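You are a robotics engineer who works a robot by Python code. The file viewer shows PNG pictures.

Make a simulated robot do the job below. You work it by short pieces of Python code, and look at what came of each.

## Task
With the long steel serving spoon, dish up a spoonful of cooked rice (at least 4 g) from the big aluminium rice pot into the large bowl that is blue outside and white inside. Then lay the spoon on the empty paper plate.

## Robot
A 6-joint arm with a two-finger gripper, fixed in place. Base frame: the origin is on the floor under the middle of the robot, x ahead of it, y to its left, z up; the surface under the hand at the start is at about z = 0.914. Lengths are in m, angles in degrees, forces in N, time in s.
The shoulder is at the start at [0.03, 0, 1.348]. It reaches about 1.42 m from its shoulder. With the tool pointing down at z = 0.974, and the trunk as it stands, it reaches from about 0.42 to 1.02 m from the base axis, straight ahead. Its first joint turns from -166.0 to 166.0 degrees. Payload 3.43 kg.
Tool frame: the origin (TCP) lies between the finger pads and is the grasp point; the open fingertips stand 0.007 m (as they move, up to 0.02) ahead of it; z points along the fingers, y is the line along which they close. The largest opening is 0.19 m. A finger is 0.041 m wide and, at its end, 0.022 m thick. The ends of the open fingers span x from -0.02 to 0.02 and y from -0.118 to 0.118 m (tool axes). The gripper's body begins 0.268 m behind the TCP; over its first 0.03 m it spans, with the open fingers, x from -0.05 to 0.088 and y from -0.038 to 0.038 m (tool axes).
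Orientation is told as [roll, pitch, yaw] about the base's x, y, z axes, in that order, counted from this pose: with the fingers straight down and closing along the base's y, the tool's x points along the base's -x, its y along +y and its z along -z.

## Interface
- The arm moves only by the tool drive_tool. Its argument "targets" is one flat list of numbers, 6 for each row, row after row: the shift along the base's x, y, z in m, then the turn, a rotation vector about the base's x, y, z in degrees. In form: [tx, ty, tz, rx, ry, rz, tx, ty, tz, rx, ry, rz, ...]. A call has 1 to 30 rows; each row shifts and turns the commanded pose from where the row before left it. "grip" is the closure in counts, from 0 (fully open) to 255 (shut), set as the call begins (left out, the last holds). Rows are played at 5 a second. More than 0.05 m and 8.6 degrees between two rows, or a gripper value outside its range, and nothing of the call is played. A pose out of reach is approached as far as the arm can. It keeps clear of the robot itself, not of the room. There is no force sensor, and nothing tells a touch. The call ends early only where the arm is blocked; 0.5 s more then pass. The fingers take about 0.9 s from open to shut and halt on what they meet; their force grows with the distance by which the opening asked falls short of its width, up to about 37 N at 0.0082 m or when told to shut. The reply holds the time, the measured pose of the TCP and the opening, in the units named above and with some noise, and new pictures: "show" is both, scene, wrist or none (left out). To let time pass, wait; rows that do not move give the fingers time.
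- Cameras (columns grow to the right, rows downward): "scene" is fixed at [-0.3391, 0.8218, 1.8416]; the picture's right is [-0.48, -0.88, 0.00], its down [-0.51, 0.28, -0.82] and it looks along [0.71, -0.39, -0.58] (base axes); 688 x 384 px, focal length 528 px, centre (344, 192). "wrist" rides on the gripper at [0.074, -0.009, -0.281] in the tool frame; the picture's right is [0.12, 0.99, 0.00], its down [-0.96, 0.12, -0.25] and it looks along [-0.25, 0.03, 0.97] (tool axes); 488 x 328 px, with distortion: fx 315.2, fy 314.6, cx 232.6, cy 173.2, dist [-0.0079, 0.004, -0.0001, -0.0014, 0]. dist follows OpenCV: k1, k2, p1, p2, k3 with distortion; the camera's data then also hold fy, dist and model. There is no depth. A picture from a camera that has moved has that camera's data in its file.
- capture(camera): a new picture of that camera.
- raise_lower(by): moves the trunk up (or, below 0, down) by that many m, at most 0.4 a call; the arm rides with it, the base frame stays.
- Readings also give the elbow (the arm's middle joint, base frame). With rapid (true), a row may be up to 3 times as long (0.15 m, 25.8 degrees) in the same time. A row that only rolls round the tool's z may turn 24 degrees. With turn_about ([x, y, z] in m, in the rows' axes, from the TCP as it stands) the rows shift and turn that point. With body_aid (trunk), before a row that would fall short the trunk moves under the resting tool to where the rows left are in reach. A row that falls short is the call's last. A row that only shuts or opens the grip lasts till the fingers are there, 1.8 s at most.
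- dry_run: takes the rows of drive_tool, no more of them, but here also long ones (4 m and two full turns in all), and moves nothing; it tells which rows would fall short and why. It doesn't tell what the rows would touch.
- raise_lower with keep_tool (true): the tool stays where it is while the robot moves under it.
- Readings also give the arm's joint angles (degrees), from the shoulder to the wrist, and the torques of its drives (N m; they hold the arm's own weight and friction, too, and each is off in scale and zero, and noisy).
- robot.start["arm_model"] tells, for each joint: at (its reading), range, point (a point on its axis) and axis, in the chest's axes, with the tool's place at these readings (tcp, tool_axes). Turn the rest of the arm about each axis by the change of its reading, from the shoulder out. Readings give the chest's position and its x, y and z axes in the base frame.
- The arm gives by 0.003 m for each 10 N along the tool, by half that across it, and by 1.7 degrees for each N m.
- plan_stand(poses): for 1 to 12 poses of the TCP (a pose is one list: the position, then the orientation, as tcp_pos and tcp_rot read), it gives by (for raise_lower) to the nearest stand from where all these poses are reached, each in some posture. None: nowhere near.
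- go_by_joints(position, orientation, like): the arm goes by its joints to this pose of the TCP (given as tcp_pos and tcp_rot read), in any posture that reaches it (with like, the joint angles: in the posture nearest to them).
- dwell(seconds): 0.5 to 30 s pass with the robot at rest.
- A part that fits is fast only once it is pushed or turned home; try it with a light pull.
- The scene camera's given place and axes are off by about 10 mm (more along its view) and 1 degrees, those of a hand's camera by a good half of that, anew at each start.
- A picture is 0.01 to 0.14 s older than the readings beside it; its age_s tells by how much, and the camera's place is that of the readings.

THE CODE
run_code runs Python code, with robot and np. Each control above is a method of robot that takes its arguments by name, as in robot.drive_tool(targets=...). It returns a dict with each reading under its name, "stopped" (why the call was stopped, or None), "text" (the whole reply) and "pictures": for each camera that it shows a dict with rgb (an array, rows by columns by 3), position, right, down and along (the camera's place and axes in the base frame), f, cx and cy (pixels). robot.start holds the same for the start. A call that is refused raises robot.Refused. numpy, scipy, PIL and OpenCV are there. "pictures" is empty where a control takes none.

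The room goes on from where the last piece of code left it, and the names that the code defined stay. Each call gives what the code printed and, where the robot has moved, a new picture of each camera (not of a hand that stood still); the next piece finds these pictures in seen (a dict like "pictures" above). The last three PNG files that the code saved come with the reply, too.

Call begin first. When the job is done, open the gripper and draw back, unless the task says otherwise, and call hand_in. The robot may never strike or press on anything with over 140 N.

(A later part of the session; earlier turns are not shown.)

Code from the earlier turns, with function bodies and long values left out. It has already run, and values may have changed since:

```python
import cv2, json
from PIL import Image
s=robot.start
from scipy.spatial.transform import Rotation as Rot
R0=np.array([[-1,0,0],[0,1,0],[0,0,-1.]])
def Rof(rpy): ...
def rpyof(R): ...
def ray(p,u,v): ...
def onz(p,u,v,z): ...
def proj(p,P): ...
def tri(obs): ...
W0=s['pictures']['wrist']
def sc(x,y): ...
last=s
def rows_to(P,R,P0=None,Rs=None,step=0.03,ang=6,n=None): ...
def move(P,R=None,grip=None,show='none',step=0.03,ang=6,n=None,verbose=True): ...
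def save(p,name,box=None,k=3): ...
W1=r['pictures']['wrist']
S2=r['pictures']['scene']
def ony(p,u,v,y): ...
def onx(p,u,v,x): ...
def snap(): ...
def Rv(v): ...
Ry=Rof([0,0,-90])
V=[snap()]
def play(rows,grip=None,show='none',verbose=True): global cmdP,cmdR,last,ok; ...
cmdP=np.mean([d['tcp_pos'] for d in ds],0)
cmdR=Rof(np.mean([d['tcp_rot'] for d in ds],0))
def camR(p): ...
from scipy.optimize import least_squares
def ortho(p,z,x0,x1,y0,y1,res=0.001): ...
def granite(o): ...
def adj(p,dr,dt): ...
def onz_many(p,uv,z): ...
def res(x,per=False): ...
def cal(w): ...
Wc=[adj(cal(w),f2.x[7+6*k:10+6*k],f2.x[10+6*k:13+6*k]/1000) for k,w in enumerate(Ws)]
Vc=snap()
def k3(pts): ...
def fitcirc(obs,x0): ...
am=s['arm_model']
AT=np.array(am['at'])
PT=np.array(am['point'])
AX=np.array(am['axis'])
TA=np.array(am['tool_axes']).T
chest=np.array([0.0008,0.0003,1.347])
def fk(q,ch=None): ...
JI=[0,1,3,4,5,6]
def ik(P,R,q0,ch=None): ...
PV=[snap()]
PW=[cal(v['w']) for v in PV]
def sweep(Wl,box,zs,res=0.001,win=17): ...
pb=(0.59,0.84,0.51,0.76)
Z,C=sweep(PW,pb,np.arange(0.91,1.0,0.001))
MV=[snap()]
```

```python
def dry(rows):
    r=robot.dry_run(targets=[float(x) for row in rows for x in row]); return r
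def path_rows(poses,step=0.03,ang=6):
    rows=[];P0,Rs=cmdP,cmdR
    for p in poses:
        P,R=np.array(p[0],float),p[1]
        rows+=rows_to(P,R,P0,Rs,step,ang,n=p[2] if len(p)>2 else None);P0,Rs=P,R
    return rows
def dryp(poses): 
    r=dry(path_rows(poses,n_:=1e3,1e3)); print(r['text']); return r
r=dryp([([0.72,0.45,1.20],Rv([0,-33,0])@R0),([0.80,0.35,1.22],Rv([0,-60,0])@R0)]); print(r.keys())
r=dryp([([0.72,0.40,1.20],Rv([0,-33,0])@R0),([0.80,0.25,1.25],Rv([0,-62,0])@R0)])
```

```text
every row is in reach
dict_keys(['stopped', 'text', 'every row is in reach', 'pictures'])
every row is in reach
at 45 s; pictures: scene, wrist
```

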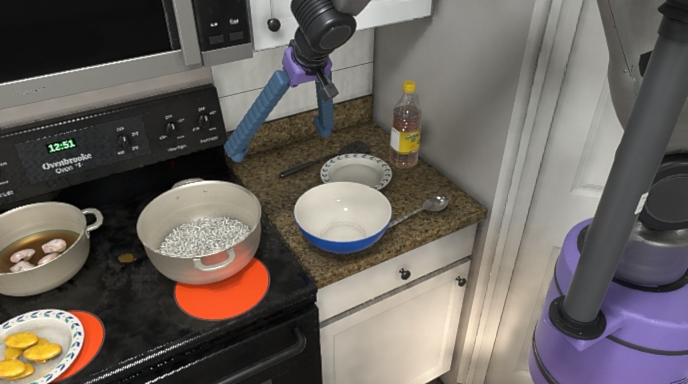

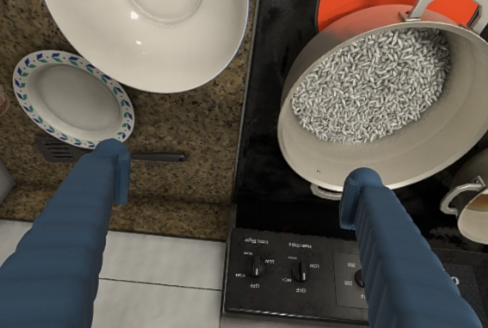

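```python
def go(poses,grip=None,step=0.03,ang=6,show='none'):
    rows=path_rows(poses,step,ang)
    big=path_rows([p[:2] for p in poses],1e3,1e3)
    t=dry(big)['text']
    if 'every row is in reach' not in t:
        print(t); raise RuntimeError('dry run failed')
    return play(rows,grip,show)
go([([0.72,0.43,1.20],Rv([0,-33,0])@R0),([0.80,0.38,1.20],Rv([0,-64,0])@R0)],ang=4); MV.append(snap())
save(MV[1]['w'],'a.png');save(S2,'c.png',(150,0,520,250),4)
```

```text
t 47.8 P [0.7994, 0.3794, 1.1986] rot [0.3, -63.9, 0.0] open 0.19 | cmd [0.8  0.38 1.2 ] [  0. -64.  -0.] 
  q [-43.7, 36.3, 0.0, 125.9, -128.3, 51.8, 164.6] tq [-0.12, -52.51, -5.39, -10.6, -0.5, 2.0, -0.57]
at 48 s; pictures: scene, wrist, a.png, c.png
```

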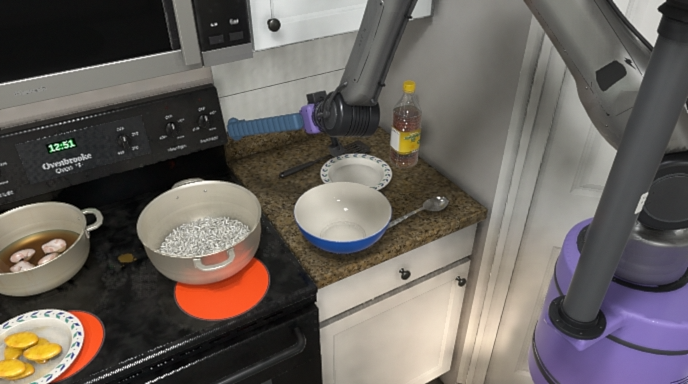

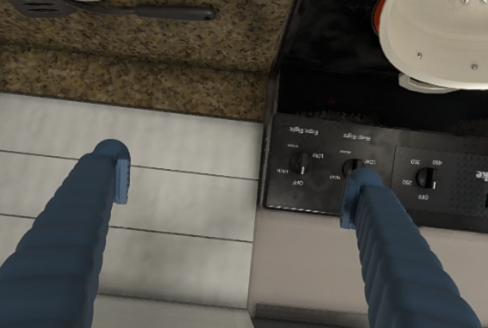

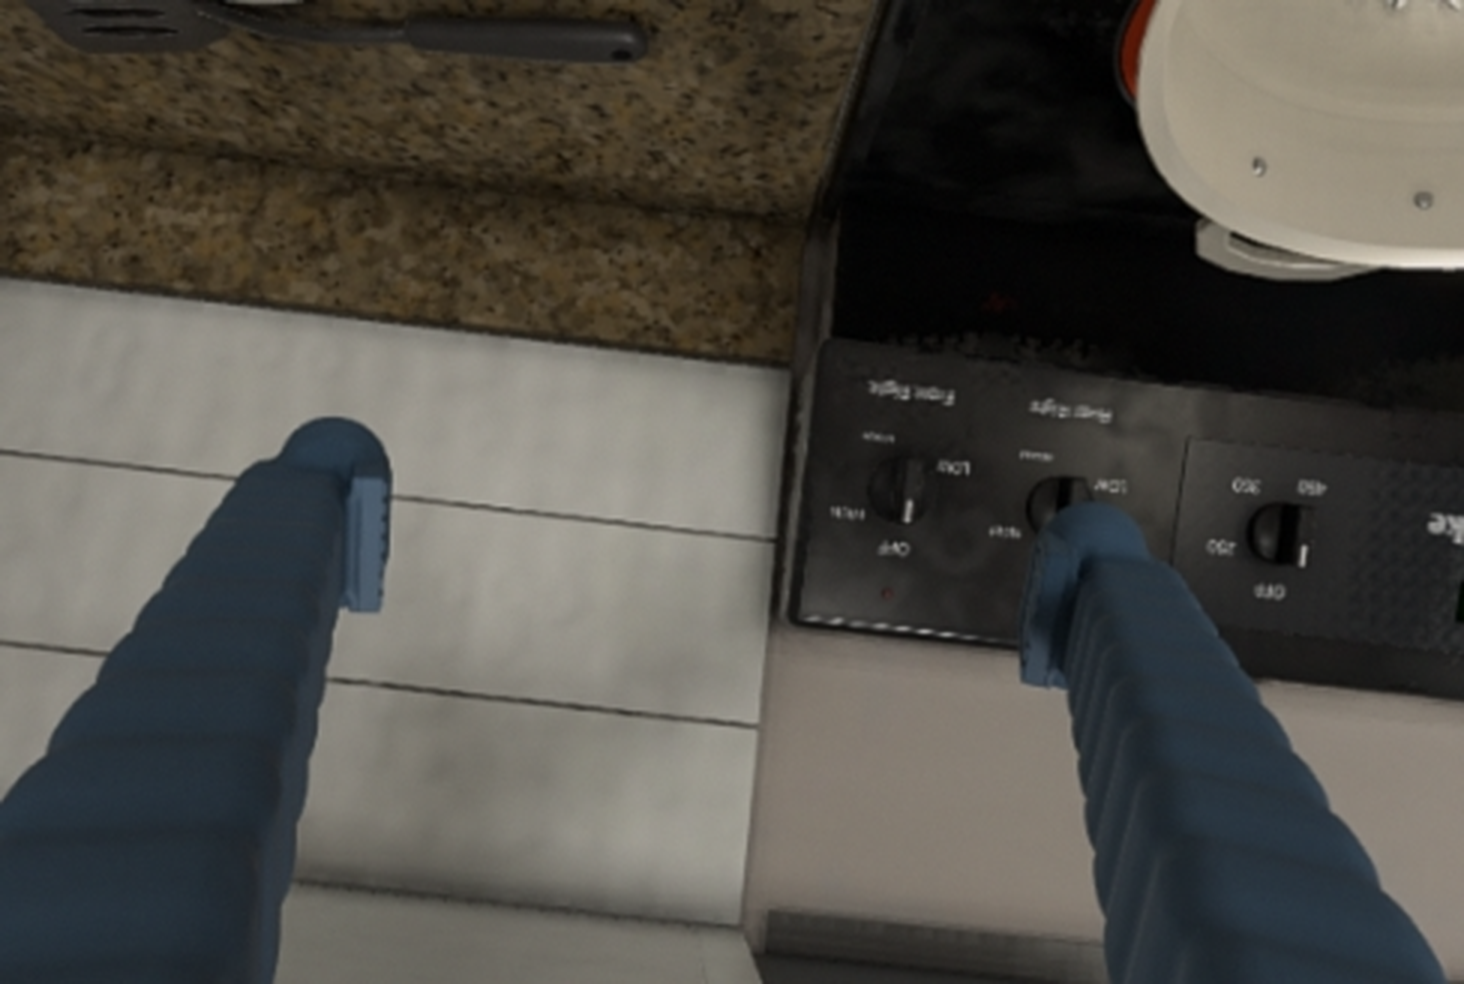

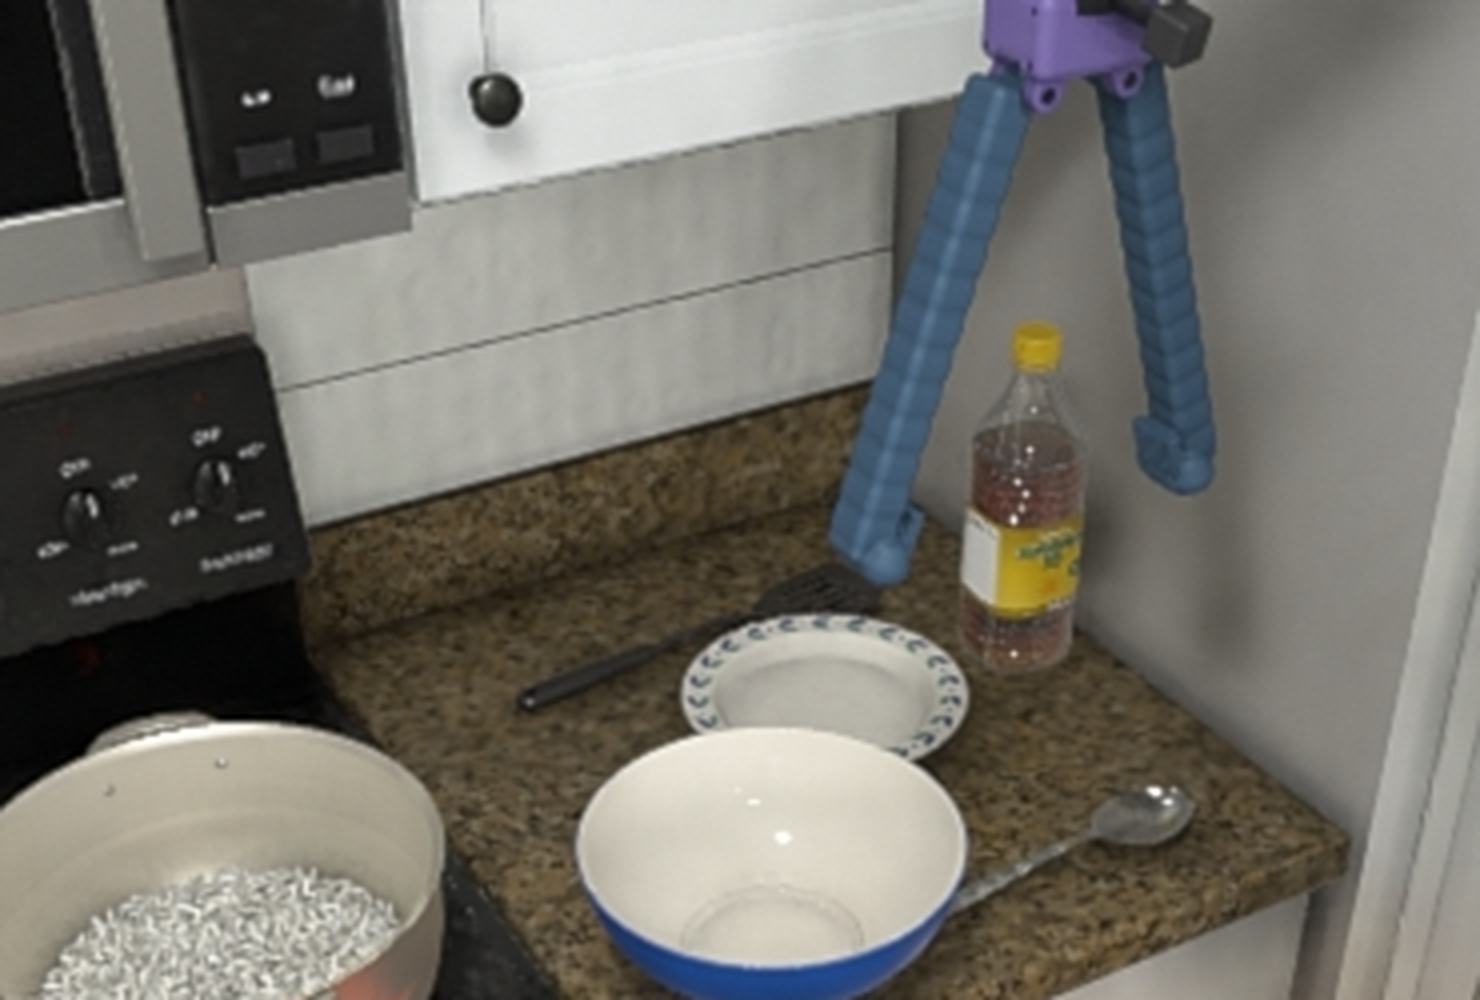

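```python
def c4(x,y): return (150+(x+.5)/4-.5,(y+.5)/4-.5)
M0,M1=cal(MV[0]['w']),cal(MV[1]['w'])
kk=lambda x,y:k3([(x,y)])[0]
pts=[]
for name,obs,sp in [('led',[(M0,*kk(774,920)),(M1,*kk(887,593))],c4(198,398)),
  ('riv1',[(M0,*kk(970,530)),(M1,*kk(1259,166)),(PW[3],*kk(552,914))],c4(221,763)),
  ('riv2',[(PW[1],*kk(1203,474)),(M1,*kk(1424,200)),(PW[3],*kk(707,944))],c4(110,791)),
  ('tip',[(Wc[1],*kk(613,814)),(Wc[2],*kk(606,784)),(Wc[3],*kk(588,857)),(Wc[6],*kk(396,430))],c4(1191,798)),
  ('neck',[(Wc[1],*kk(629,629)),(Wc[2],*kk(626,607)),(Wc[3],*kk(617,646)),(Wc[6],*kk(532,443))],c4(1092,832)),
  ('corner',[(Wc[1],*kk(430,945)),(Wc[2],*kk(420,935)),(Wc[6],*kk(262,281))],c4(1349,836))]:
    X,e=tri(obs); print(name,X,np.round(e,4)); pts.append((X,sp))
circ=[((0.5928,0.3005,1.0091,0.125),[c4(576,845),c4(968,845),c4(775,727),c4(775,970)]),((0.8232,0.1213,0.9303,0.11),[c4(681,692),c4(969,692),c4(825,614)]),((0.714,0.632,1.041,0.1475),[c4(446,840),c4(230,721),sc(67,630),sc(300,756)])]
def rs(x):
    p=adj(S2,x[:3],x[3:]/1000); e=[]
    for X,u in pts: e+=list(proj(p,X)[0]-u)
    for c,us in circ:
        for u in us:
            Q=onz(p,*u,c[2]); e.append((np.hypot(Q[0]-c[0],Q[1]-c[1])-c[3])*300)
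    return np.r_[e,x[:3]/1*.5,x[3:]/10*.5]
fs=least_squares(rs,np.zeros(6),loss='soft_l1'); print(fs.x,rs(fs.x).round(1)); SCAL=fs.x
def scal(p): return adj(p,SCAL[:3],SCAL[3:]/1000)
SS=scal(S2)
X,e=tri([(M0,*kk(676,889)),(M1,*kk(775,540))]); print('wall line end',X,e); xw=X[0]
print('cab bottom at wall',onx(M1,*kk(740,925),xw),'mw bottom at wall',onx(M1,*kk(768,910),xw))
for yy in (0.43,0.44,0.45): print('mw corner',ony(SS,*c4(411,229),yy),'cab corner',ony(SS,*c4(419,202),yy))
for zz in (1.36,1.37,1.38): print('mw',onz(SS,*c4(411,229),zz),onz(SS,0,108,zz),'cab',onz(SS,*c4(419,202),zz),onz(SS,431,15,zz))
```

```text
led [1.0747 0.5    1.1639] [0.0002 0.0002]
riv1 [0.8442 0.5816 1.0132] [0.0006 0.0007 0.0007]
riv2 [0.8519 0.6551 1.0136] [0.0008 0.0011 0.0003]
tip [ 0.5752 -0.034   0.9313] [0.0007 0.0018 0.0005 0.0016]
neck [0.5741 0.0479 0.934 ] [0.0002 0.0004 0.001  0.0011]
corner [ 0.4989 -0.1254  0.9068] [0.0008 0.0003 0.0007]
[-0.9693  0.9093  0.6767 -8.7495 -7.8796  0.364 ] [ 0.  -0.1  0.1  0.3 -0.3 -0.1 -1.  -0.7  1.2 -1.   0.3  0.9  0.1  0.2  0.5 -0.4  0.4  0.3 -0.2  0.2  0.6  0.   2.3 -0.5  0.5  0.3 -0.4 -0.4  0. ]
wall line end [1.1224 0.4354 1.1303] [7.612794014223222e-05, 7.612794014231262e-05]
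cab bottom at wall [1.1224 0.4373 1.3676] mw bottom at wall [1.1224 0.4533 1.3574]
mw corner [0.7838 0.43   1.3784] cab corner [0.7657 0.43   1.4006]
mw corner [0.7557 0.44   1.3902] cab corner [0.7381 0.44   1.4118]
mw corner [0.7276 0.45   1.402 ] cab corner [0.7105 0.45   1.4231]
mw [0.8273 0.4145 1.36  ] [0.8313 0.9499 1.36  ] cab [0.8652 0.394  1.36  ] [ 0.863  -0.1472  1.36  ]
mw [0.8036 0.4229 1.37  ] [0.8074 0.9474 1.37  ] cab [0.8407 0.4029 1.37  ] [ 0.8385 -0.1272  1.37  ]
mw [0.7799 0.4314 1.38  ] [0.7836 0.9449 1.38  ] cab [0.8162 0.4117 1.38  ] [ 0.814  -0.1073  1.38  ]
at 48 s; pictures: none, as the robot has not moved
```

```python
go([([0.72,0.43,1.20],Rv([0,-33,0])@R0),([0.60,0.33,1.17],R0),([0.575,0.125,1.10],Ry)],ang=6)
go([([0.5735,0.128,0.985],Ry)],grip=190,step=0.02)
G0=snap(); print(G0['P'],rpyof(G0['R']),G0['op'])
def overlay(p,name,pts=[],lines=[],box=None,k=4):
    im=p['rgb']; box=box or (0,0,im.shape[1],im.shape[0])
    im=np.array(Image.fromarray(im[box[1]:box[3],box[0]:box[2]]).resize((int((box[2]-box[0])*k),int((box[3]-box[1])*k)),Image.LANCZOS))
    T=lambda P:((proj(p,P)-box[:2]+.5)*k-.5).round().astype(np.int32)
    for P in pts: cv2.circle(im,tuple(int(a) for a in T(P)[0]),3,(255,0,0),-1)
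    for L in lines: cv2.polylines(im,[T(L)],False,(0,255,0),1)
    Image.fromarray(im).save(name)
def padlines(v):
    return [[v['P']+v['R']@np.array([a,sg*v['op']/2,b]) for a,b in [(-.02,-.02),(.02,-.02),(.02,.02),(-.02,.02),(-.02,-.02)]] for sg in (-1,1)]
overlay(cal(G0['w']),'a.png',pts=[[0.5735,0.128,0.924],[0.5752,-0.034,0.9313],[0.5741,0.0479,0.934]],lines=padlines(G0),box=(130,70,350,328),k=4)
```

```text
t 54.2 P [0.5744, 0.1249, 1.0998] rot [0.1, -0.2, -89.6] open 0.19 | cmd [0.575 0.125 1.1  ] [ -0.   0. -90.] 
  q [-12.9, 24.6, 0.0, 121.4, -0.2, 33.9, 102.7] tq [1.53, -41.23, -4.11, -11.37, -0.43, 0.35, -0.76]
t 55.9 P [0.5711, 0.1274, 0.9847] rot [-0.1, -0.2, -89.6] open 0.0489 | cmd [0.5735 0.128  0.985 ] [  0.   0. -90.] 
  q [-13.3, 35.1, 0.0, 124.4, -0.5, 20.6, 103.3] tq [-0.08, -49.09, -3.58, -8.44, -0.56, -0.01, -0.66]
[0.5712 0.1273 0.9848] [  0.   -0.2 -89.6] 0.0489
at 56 s; pictures: scene, wrist, a.png
```

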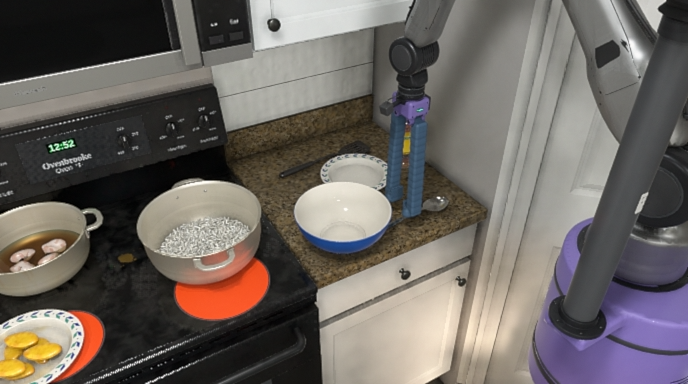

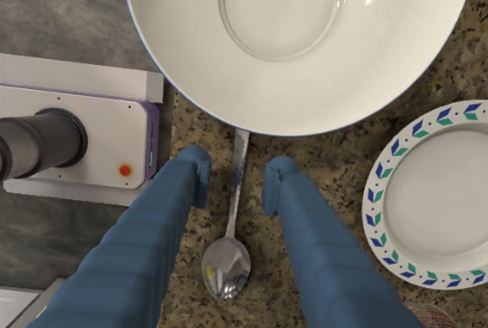

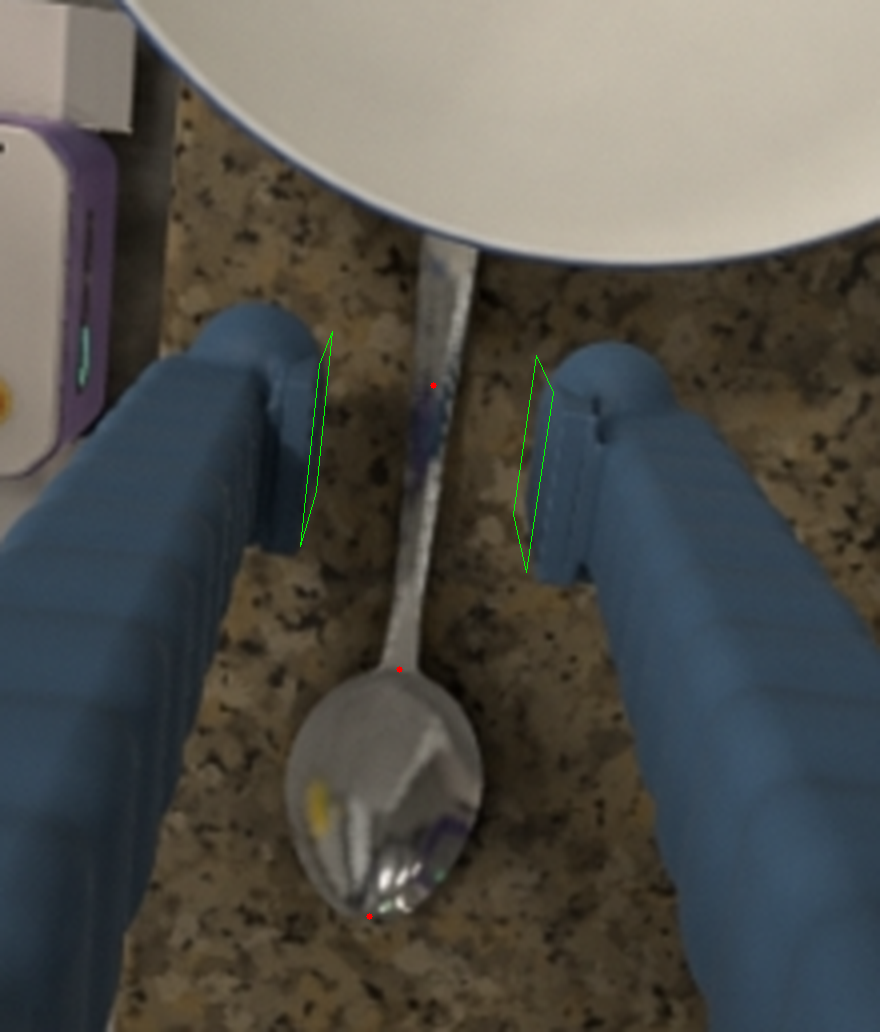

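```python
go([([0.5755,0.130,0.950],Ry)],step=0.01)
go([([0.5755,0.130,0.9365],Ry)],step=0.004)
G1=snap(); print(G1['P'],rpyof(G1['R']),G1['op'])
overlay(cal(G1['w']),'a.png',pts=[[0.5735,0.128,0.924],[0.5752,-0.034,0.9313],[0.5741,0.0479,0.934]],lines=padlines(G1),box=(130,70,350,328),k=4)
save(G1['s'],'b.png',(360,170,470,250),10)
```

```text
t 57.6 P [0.5744, 0.129, 0.9512] rot [-0.1, -0.2, -89.6] open 0.0489 | cmd [0.5755 0.13   0.95  ] [  0.   0. -90.] 
  q [-13.4, 38.6, 0.0, 124.3, -0.5, 17.1, 103.6] tq [2.09, -51.51, -4.88, -7.18, -0.56, 0.22, -0.43]
t 58.7 P [0.5753, 0.1288, 0.9346] rot [-0.1, -0.2, -89.6] open 0.0489 | cmd [0.5755 0.13   0.9365] [  0.   0. -90.] 
  q [-13.5, 40.1, 0.0, 124.5, -0.6, 15.4, 103.8] tq [1.66, -53.74, -3.99, -7.72, -0.58, 0.21, -0.6]
[0.5749 0.1285 0.9356] [ -0.   -0.1 -89.6] 0.0489
at 59 s; pictures: scene, wrist, a.png, b.png
```

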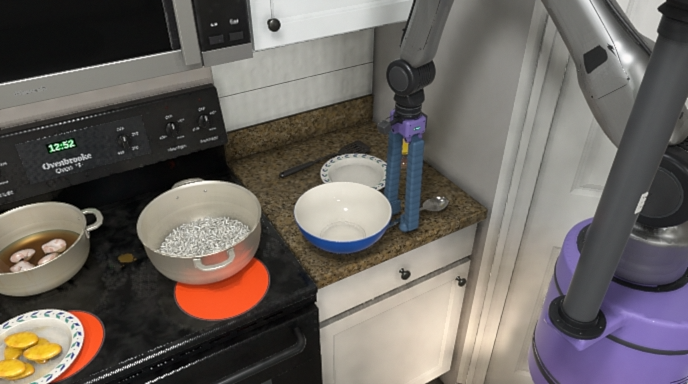

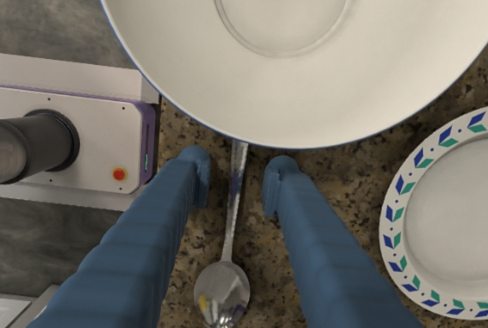

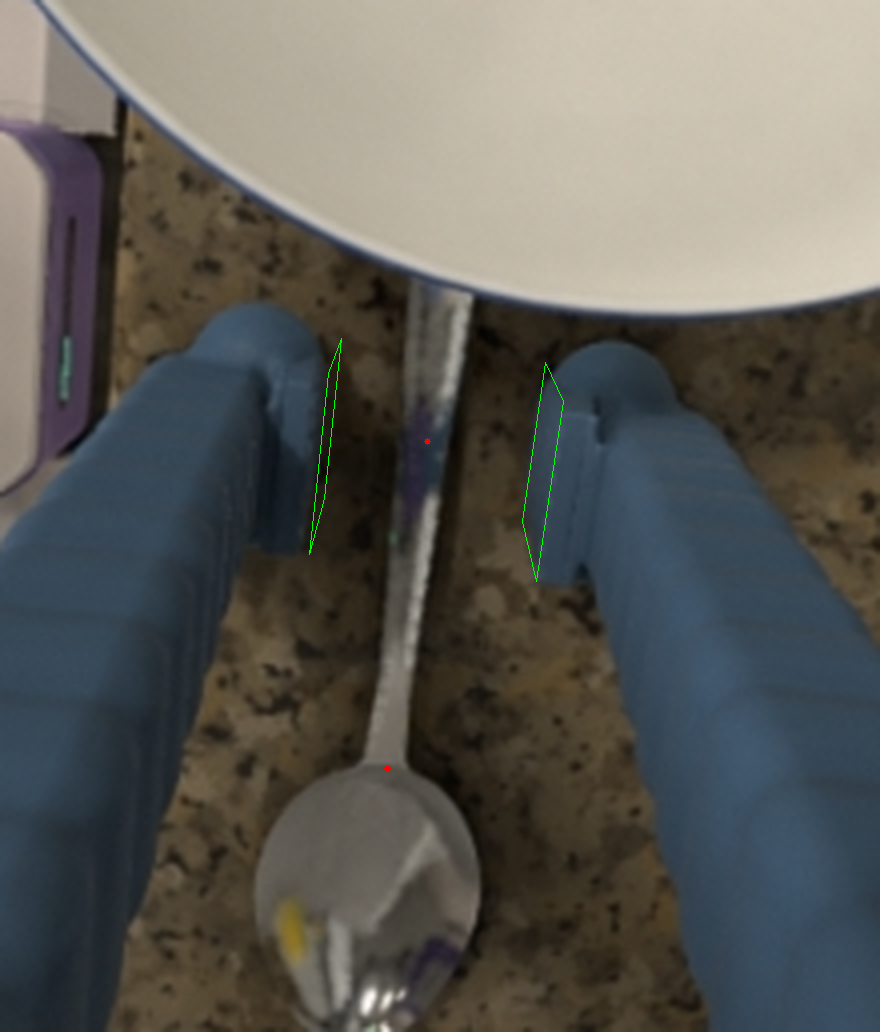

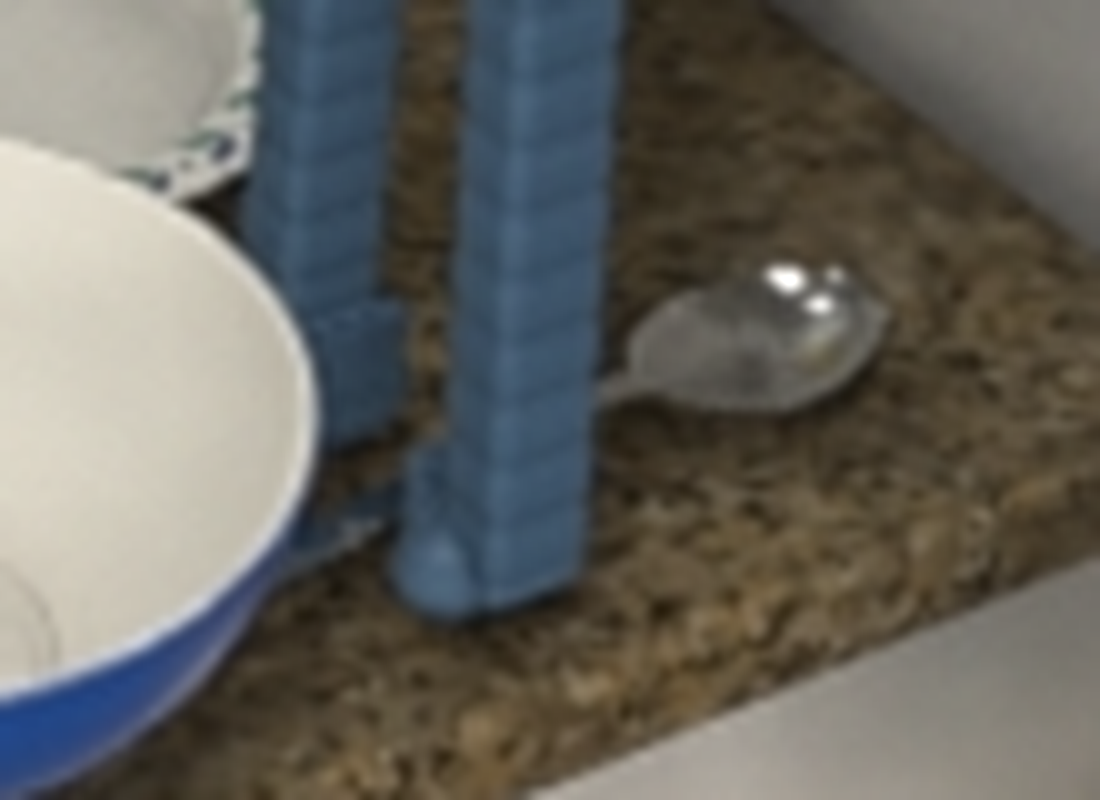

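```python
play([[0]*6],grip=228)
play([[0]*6]*2,grip=255)
G2=snap(); print(G2['op'])
go([(cmdP+[0,-0.012,0.006],Ry)],step=0.004)
G3=snap(); print(G3['op'])
a=np.hstack([v['w']['rgb'][120:328,170:300] for v in (G1,G2,G3)]); save(a,'a.png',k=4)
a=np.hstack([v['s']['rgb'][180:245,375:460] for v in (G1,G2,G3)]); save(a,'b.png',k=6)
```

```text
t 59.7 P [0.575, 0.129, 0.9356] rot [-0.1, -0.1, -89.6] open 0.0195 | cmd [0.5755 0.13   0.9365] [  0.   0. -90.] 
  q [-13.5, 40.1, 0.0, 124.5, -0.5, 15.5, 103.6] tq [0.95, -51.56, -4.71, -7.53, -0.39, 0.35, -0.86]
t 60.6 P [0.5748, 0.1302, 0.9427] rot [-0.2, -0.4, -89.7] open 0.0 | cmd [0.5755 0.13   0.9365] [  0.   0. -90.] 
  q [-13.7, 39.6, 0.0, 124.1, -1.6, 16.6, 104.9] tq [2.36, -38.56, -3.65, -4.62, -0.56, 1.01, -0.83]
0.0
t 62.2 P [0.5746, 0.1185, 0.9415] rot [-0.1, -0.1, -89.6] open 0.0 | cmd [0.5755 0.118  0.9425] [  0.   0. -90.] 
  q [-12.2, 39.3, 0.0, 124.8, -0.3, 16.0, 102.1] tq [1.04, -52.21, -4.07, -7.26, -0.35, 0.41, -0.58]
0.0
at 63 s; pictures: scene, wrist, a.png, b.png
```

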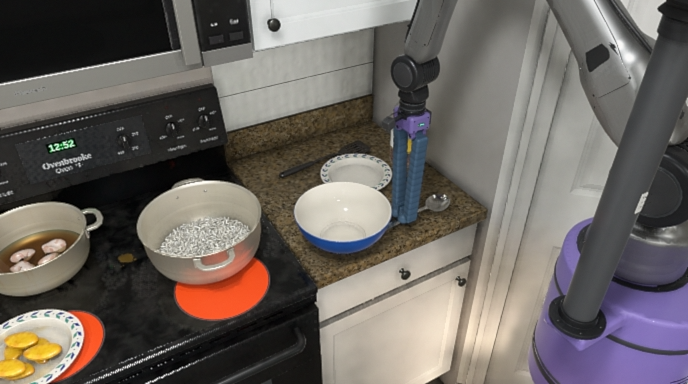

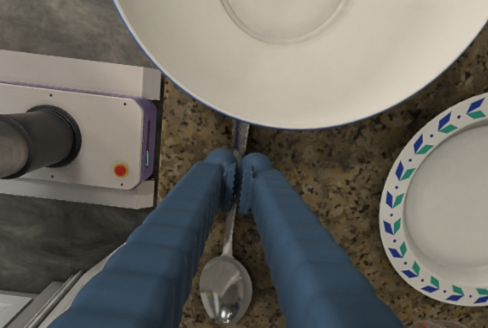

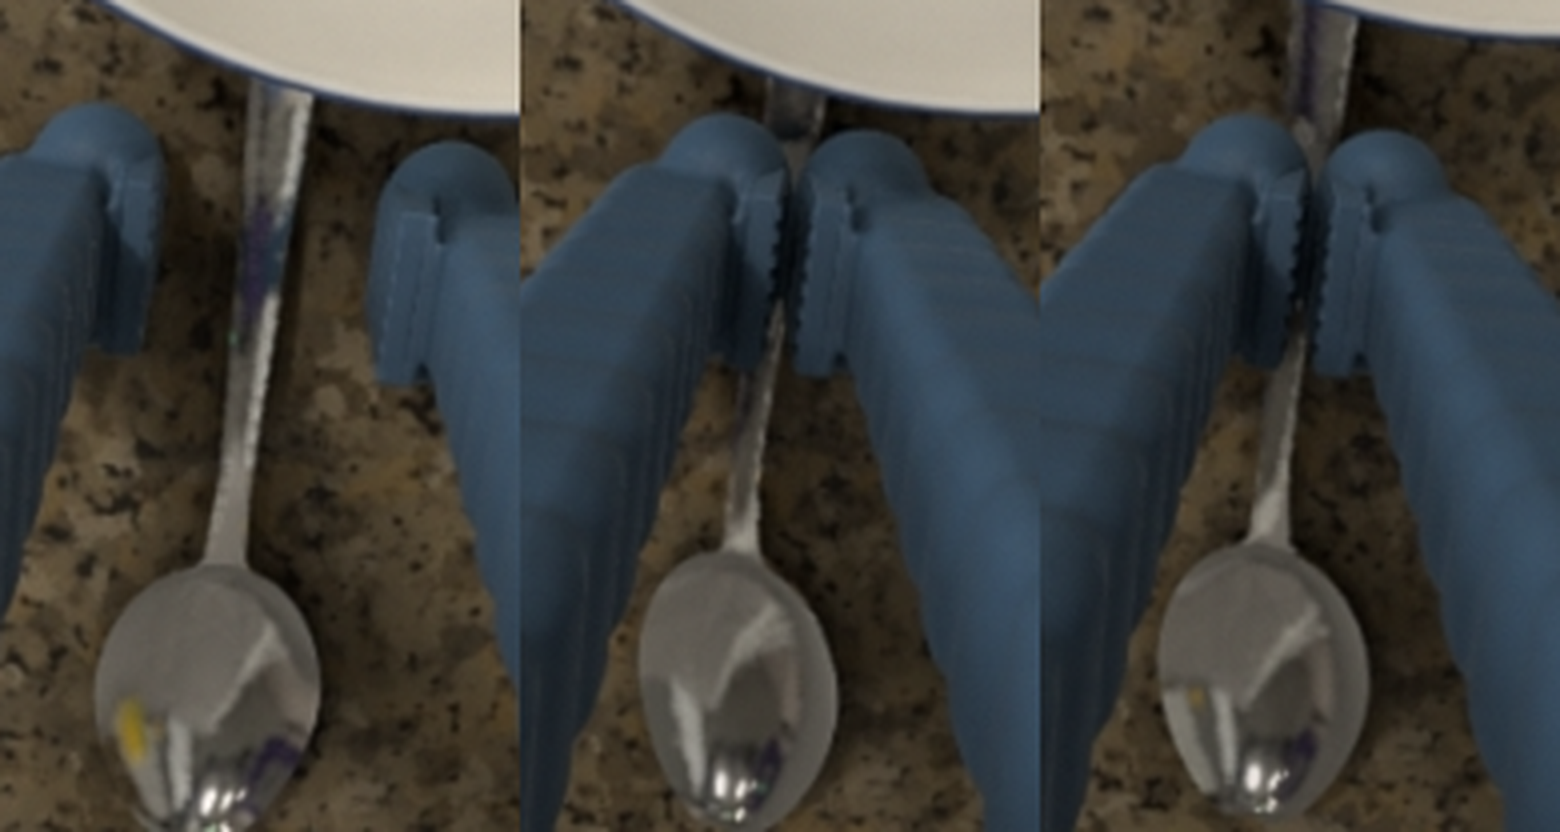

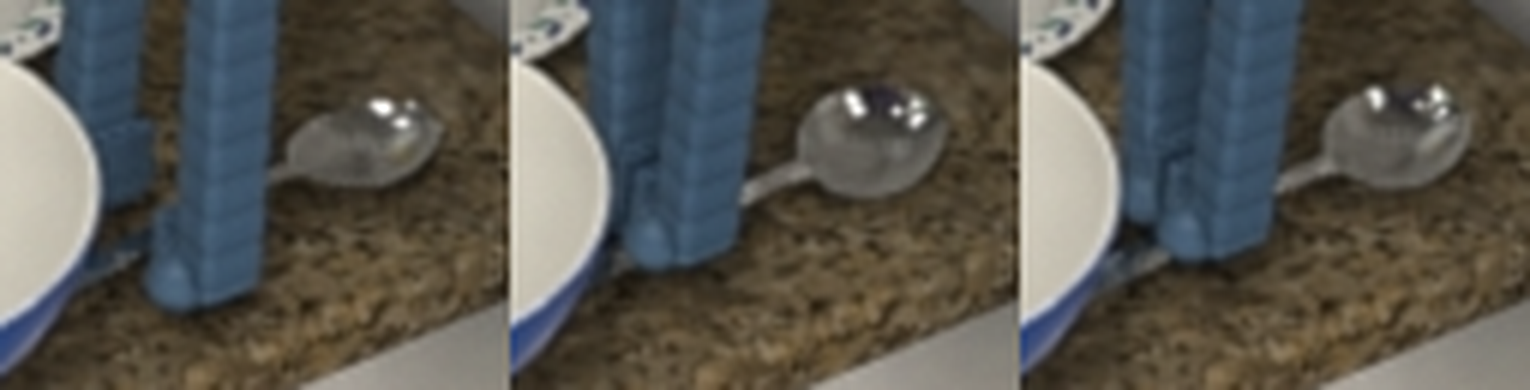

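```python
save(G3['w'],'c.png',(195,130,285,240),10)
play([[0]*6],grip=225)
play([[0]*6],grip=190)
G4=snap(); print(G4['op'])
overlay(cal(G4['w']),'a.png',pts=[[0.5735,0.128,0.924],[0.5752,-0.034,0.9313],[0.5741,0.0479,0.934]],lines=padlines(G4),box=(130,70,350,328),k=4)
save(G4['s'],'b.png',(360,170,470,250),10)
```

```text
t 63.4 P [0.5747, 0.1183, 0.9415] rot [-0.2, -0.2, -89.6] open 0.0221 | cmd [0.5755 0.118  0.9425] [  0.   0. -90.] 
  q [-12.2, 39.3, 0.0, 124.7, -0.5, 16.1, 102.3] tq [0.77, -49.79, -3.1, -7.17, -0.4, 0.27, -0.87]
t 63.9 P [0.5746, 0.1188, 0.9417] rot [-0.2, -0.2, -89.6] open 0.0481 | cmd [0.5755 0.118  0.9425] [  0.   0. -90.] 
  q [-12.3, 39.3, 0.0, 124.7, -0.5, 16.2, 102.3] tq [1.62, -50.89, -4.12, -7.97, -0.48, 0.19, -0.86]
0.0481
at 64 s; pictures: scene, wrist, c.png, a.png, b.png
```

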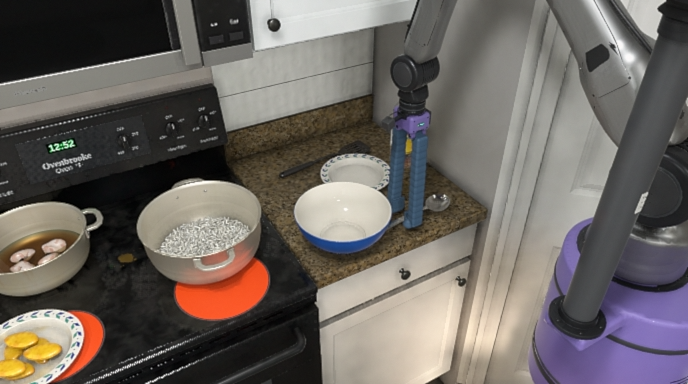

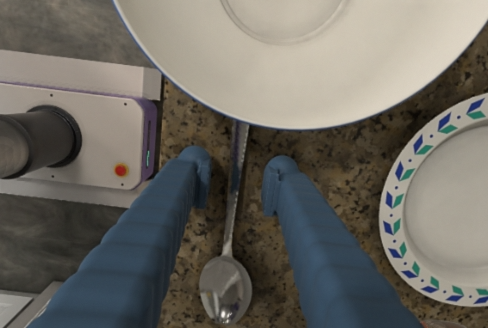

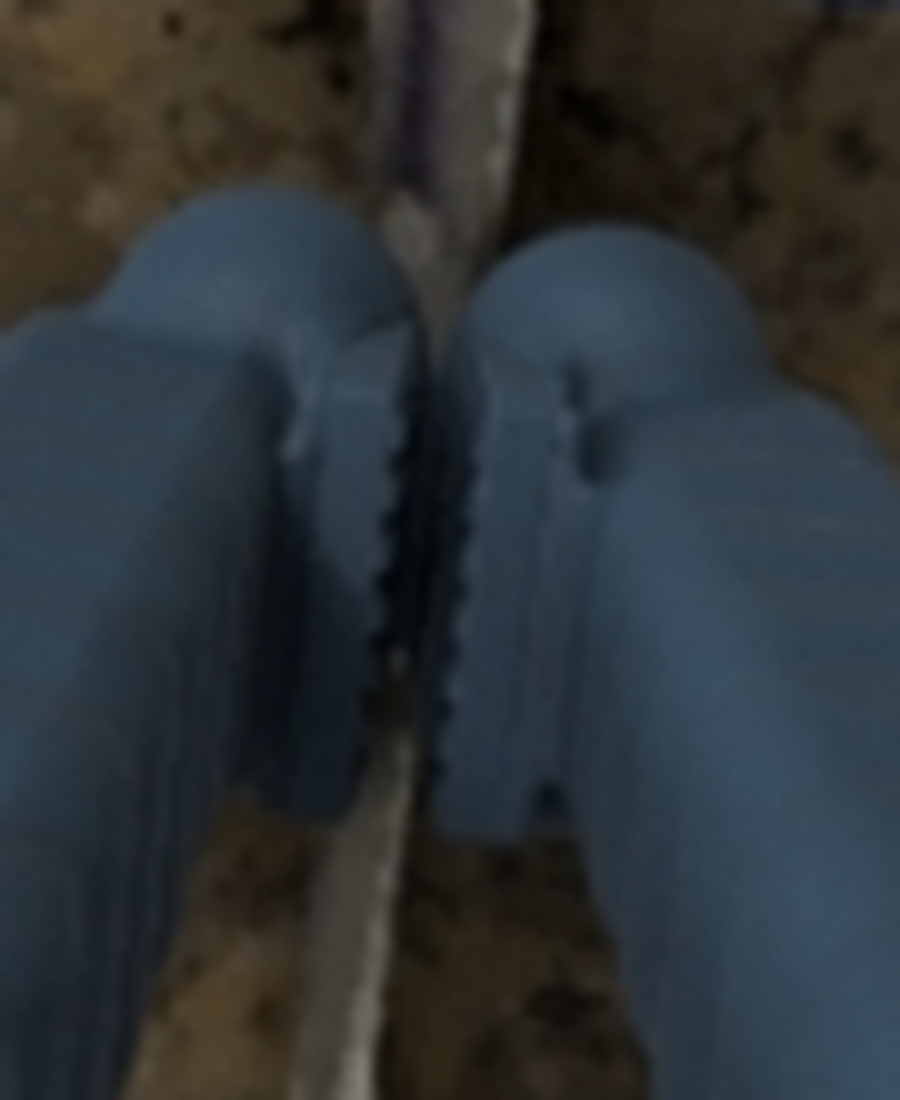

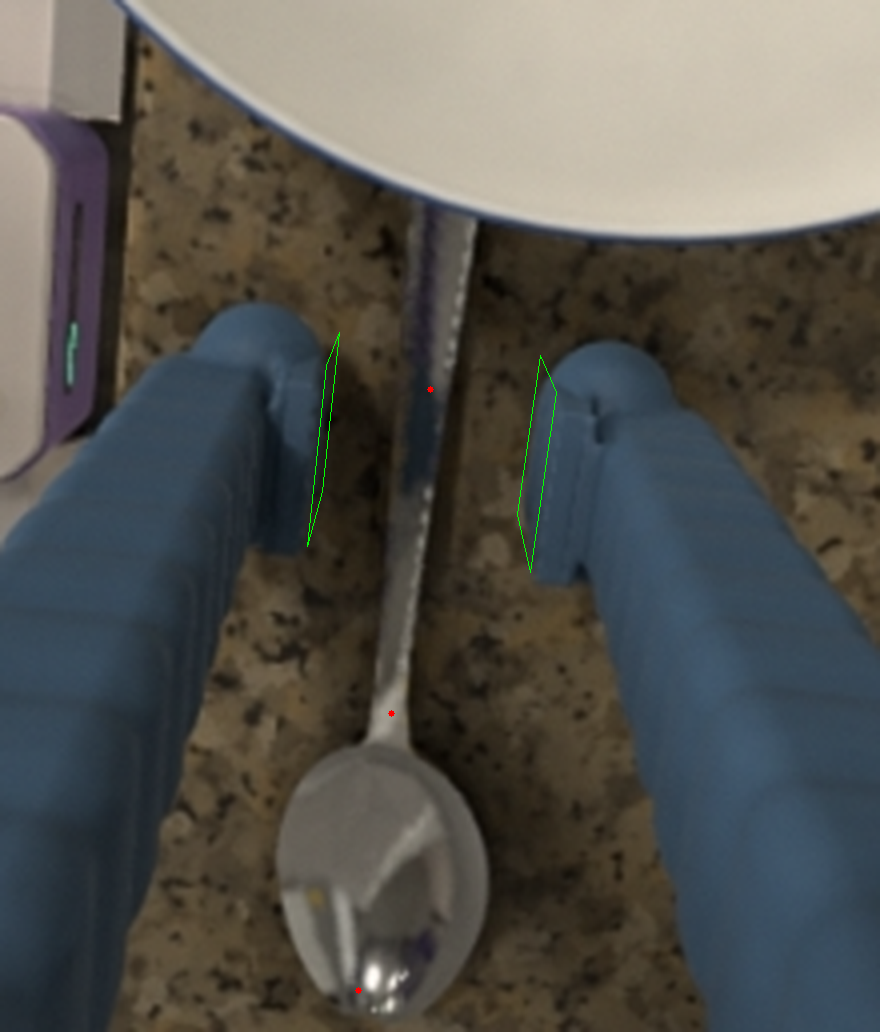

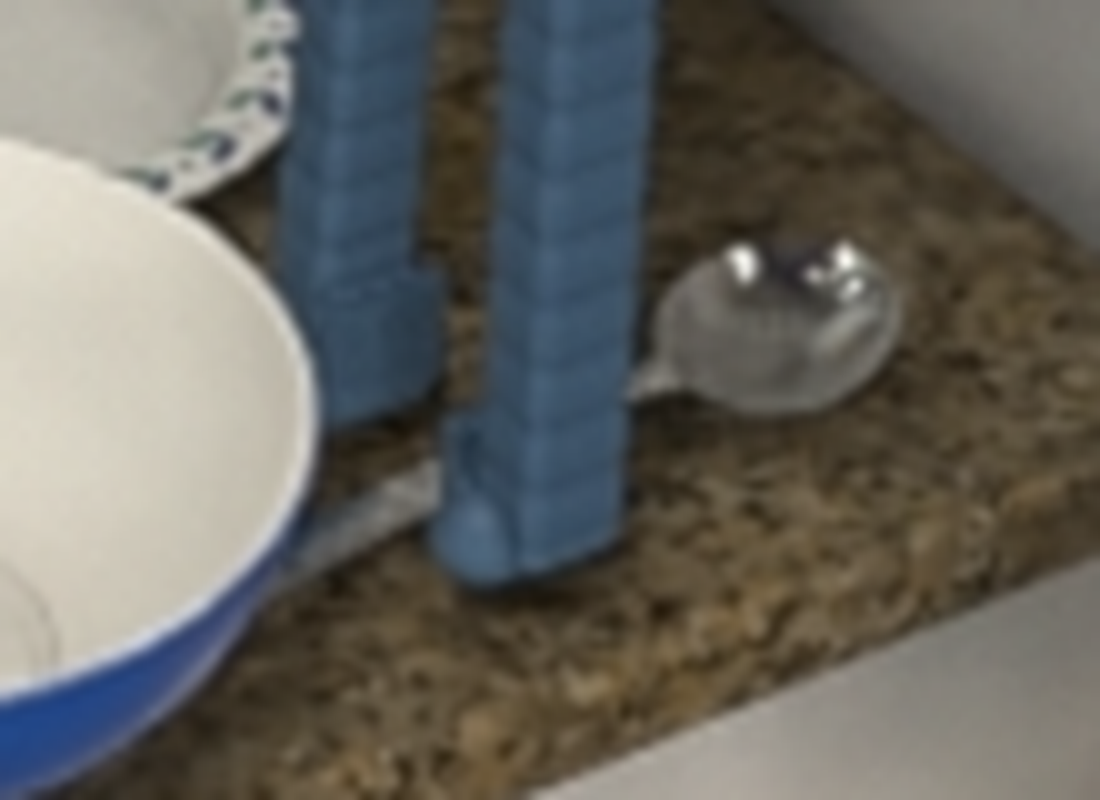

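```python
def ov(pts,box,k): return [((x+.5)/k-.5+box[0],(y+.5)/k-.5+box[1]) for x,y in pts]
def rim(sh,n=200):
    a,b,e=sh; t=np.linspace(0,2*np.pi,n)
    return np.c_[a*np.cos(t),b*np.sin(t)*(1-e*np.cos(t)),0*t]
def spose(x): # centre, yaw, pitch(tip down), roll
    return np.array(x[:3]),Rot.from_euler('ZYX',x[3:6],degrees=True).as_matrix()
def curve_d(c,pts):
    out=[]
    A=c[:-1];B=c[1:]-A
    for q in pts:
        t=np.clip(((q-A)*B).sum(1)/((B*B).sum(1)+1e-12),0,1); D=q-(A+B*t[:,None]); i=np.argmin((D*D).sum(1))
        out.append(np.linalg.norm(D[i])*np.sign(B[i,0]*D[i,1]-B[i,1]*D[i,0]))
    return out
def rimres(x,sh,obs):
    c,R=spose(x);Q=c+rim(sh)@R.T;e=[]
    for p,pts,anch in obs:
        e+=curve_d(proj(p,Q),np.array(pts))
        for i,u in anch: e+=list((proj(p,c+R@np.array([i*sh[0],0,0]))[0]-u)*0.7)
    return np.array(e)
bw=(130,70);bs=(360,170)
obs0=[(cal(G1['w']),ov([(255,880),(481,885),(300,792),(445,785),(275,965),(455,965),(303,1020),(425,1012)],bw,4),[(-1,ov([(386,763)],bw,4)[0])]),
 (cal(G0['w']),ov([(286,785),(484,785),(325,695),(445,690),(310,868),(460,862),(375,920)],bw,4),[(-1,ov([(400,668)],bw,4)[0])]),
 (scal(G1['s']),ov([(628,355),(670,305),(790,262),(888,315),(860,370),(760,413),(680,405)],bs,10),[]),
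 (Wc[2],k3([(549,690),(685,675),(606,784)]),[(-1,kk(626,607))]),(Wc[3],k3([(531,735),(681,735),(590,857)]),[(-1,kk(617,646))])]
f0=least_squares(lambda x:rimres(x[:6],x[6:],obs0),[.575,.007,.932,-90,0,0,.041,.028,.1],x_scale=[.001]*3+[1]*3+[.001,.001,.1]); print(f0.x,f0.fun.std()); SH=f0.x[6:]
obs1=[(cal(G4['w']),ov([(277,850),(489,880),(320,768),(455,783),(297,950),(465,965),(375,1020)],bw,4),[(-1,ov([(388,742)],bw,4)[0])]),
 (scal(G4['s']),ov([(655,335),(690,268),(790,238),(902,305),(870,375),(780,415),(690,392)],bs,10),[])]
f1=least_squares(lambda x:rimres(x,SH,obs1),f0.x[:6],x_scale=[.001]*3+[1]*3); print(f1.x,f1.fun.std())
```

```text
[  0.5744   0.0053   0.9295 -89.1381  -2.2479  -0.78     0.0401   0.0282   0.1549] 0.5956230400336502
[  0.5776  -0.0054   0.9279 -86.5818  -1.4004  12.7421] 0.5538153826178724
at 64 s; pictures: none, as the robot has not moved
```

```python
w=cal(G4['w'])
for (x,y),z in [((390,720),.931),((397,600),.930),((409,500),.928),((427,350),.923),((443,220),.918)]: print(onz(w,*ov([(x,y)],bw,4)[0],z))
go([([0.5755,0.085,0.955],Ry),([0.5755,0.075,0.945],Ry)],step=0.01)
for z in (0.939,0.936,0.934,0.932):
    go([([0.5755,0.075,z],Ry)],step=0.003); d=robot.dwell(seconds=0.5); print('   ->',d['tcp_pos'],d['joint torques'])
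G5=snap()
overlay(cal(G5['w']),'a.png',lines=padlines(G5),box=(130,70,350,328),k=4)
save(G5['s'],'b.png',(360,170,470,250),10)
```

```text
[0.5742 0.0444 0.931 ]
[0.5721 0.076  0.93  ]
[0.5718 0.1011 0.928 ]
[0.5716 0.1371 0.923 ]
[0.5715 0.1675 0.918 ]
t 66.1 P [0.5756, 0.0739, 0.9454] rot [0.2, -0.2, -89.7] open 0.0481 | cmd [0.5755 0.075  0.945 ] [  0.   0. -90.] 
  q [-8.0, 38.7, 0.0, 125.9, -0.7, 15.4, 98.3] tq [1.26, -49.96, -4.5, -9.59, -0.05, 0.48, -0.75]
t 66.9 P [0.5764, 0.0742, 0.9379] rot [0.2, -0.3, -89.7] open 0.0481 | cmd [0.5755 0.075  0.939 ] [  0.   0. -90.] 
  q [-7.9, 39.4, 0.0, 125.9, -1.1, 14.6, 98.7] tq [2.12, -52.11, -2.52, -7.31, -0.5, 0.0, -0.43]
   -> [0.5765, 0.0742, 0.9381] [1.44, -51.76, -3.07, -7.98, -0.58, 0.08, -0.59]
t 68.0 P [0.5761, 0.074, 0.9357] rot [0.2, -0.3, -89.7] open 0.0481 | cmd [0.5755 0.075  0.936 ] [  0.   0. -90.] 
  q [-7.9, 39.7, 0.0, 126.0, -1.2, 14.2, 98.7] tq [0.4, -51.65, -5.1, -7.49, -0.33, 0.21, -0.71]
   -> [0.5752, 0.0744, 0.936] [1.53, -51.15, -4.86, -7.46, -0.45, 0.44, -0.62]
t 68.9 P [0.5747, 0.0745, 0.9335] rot [0.2, -0.3, -89.7] open 0.0481 | cmd [0.5755 0.075  0.934 ] [  0.   0. -90.] 
  q [-8.0, 39.8, 0.0, 126.0, -1.2, 14.0, 98.9] tq [0.76, -51.33, -2.75, -8.7, -0.31, 0.21, -0.71]
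   -> [0.5746, 0.0744, 0.9336] [0.99, -51.08, -3.73, -7.19, -0.24, 0.26, -0.61]
t 70.2 P [0.5739, 0.0733, 0.9313] rot [0.2, -0.3, -89.7] open 0.0481 | cmd [0.5755 0.075  0.932 ] [  0.   0. -90.] 
  q [-8.0, 40.0, 0.0, 126.1, -1.2, 13.8, 98.8] tq [0.69, -50.31, -3.77, -7.03, -0.44, 0.28, -0.72]
   -> [0.5742, 0.0733, 0.9312] [0.81, -52.13, -4.6, -7.47, -0.4, -0.04, -0.79]
at 71 s; pictures: scene, wrist, a.png, b.png
```

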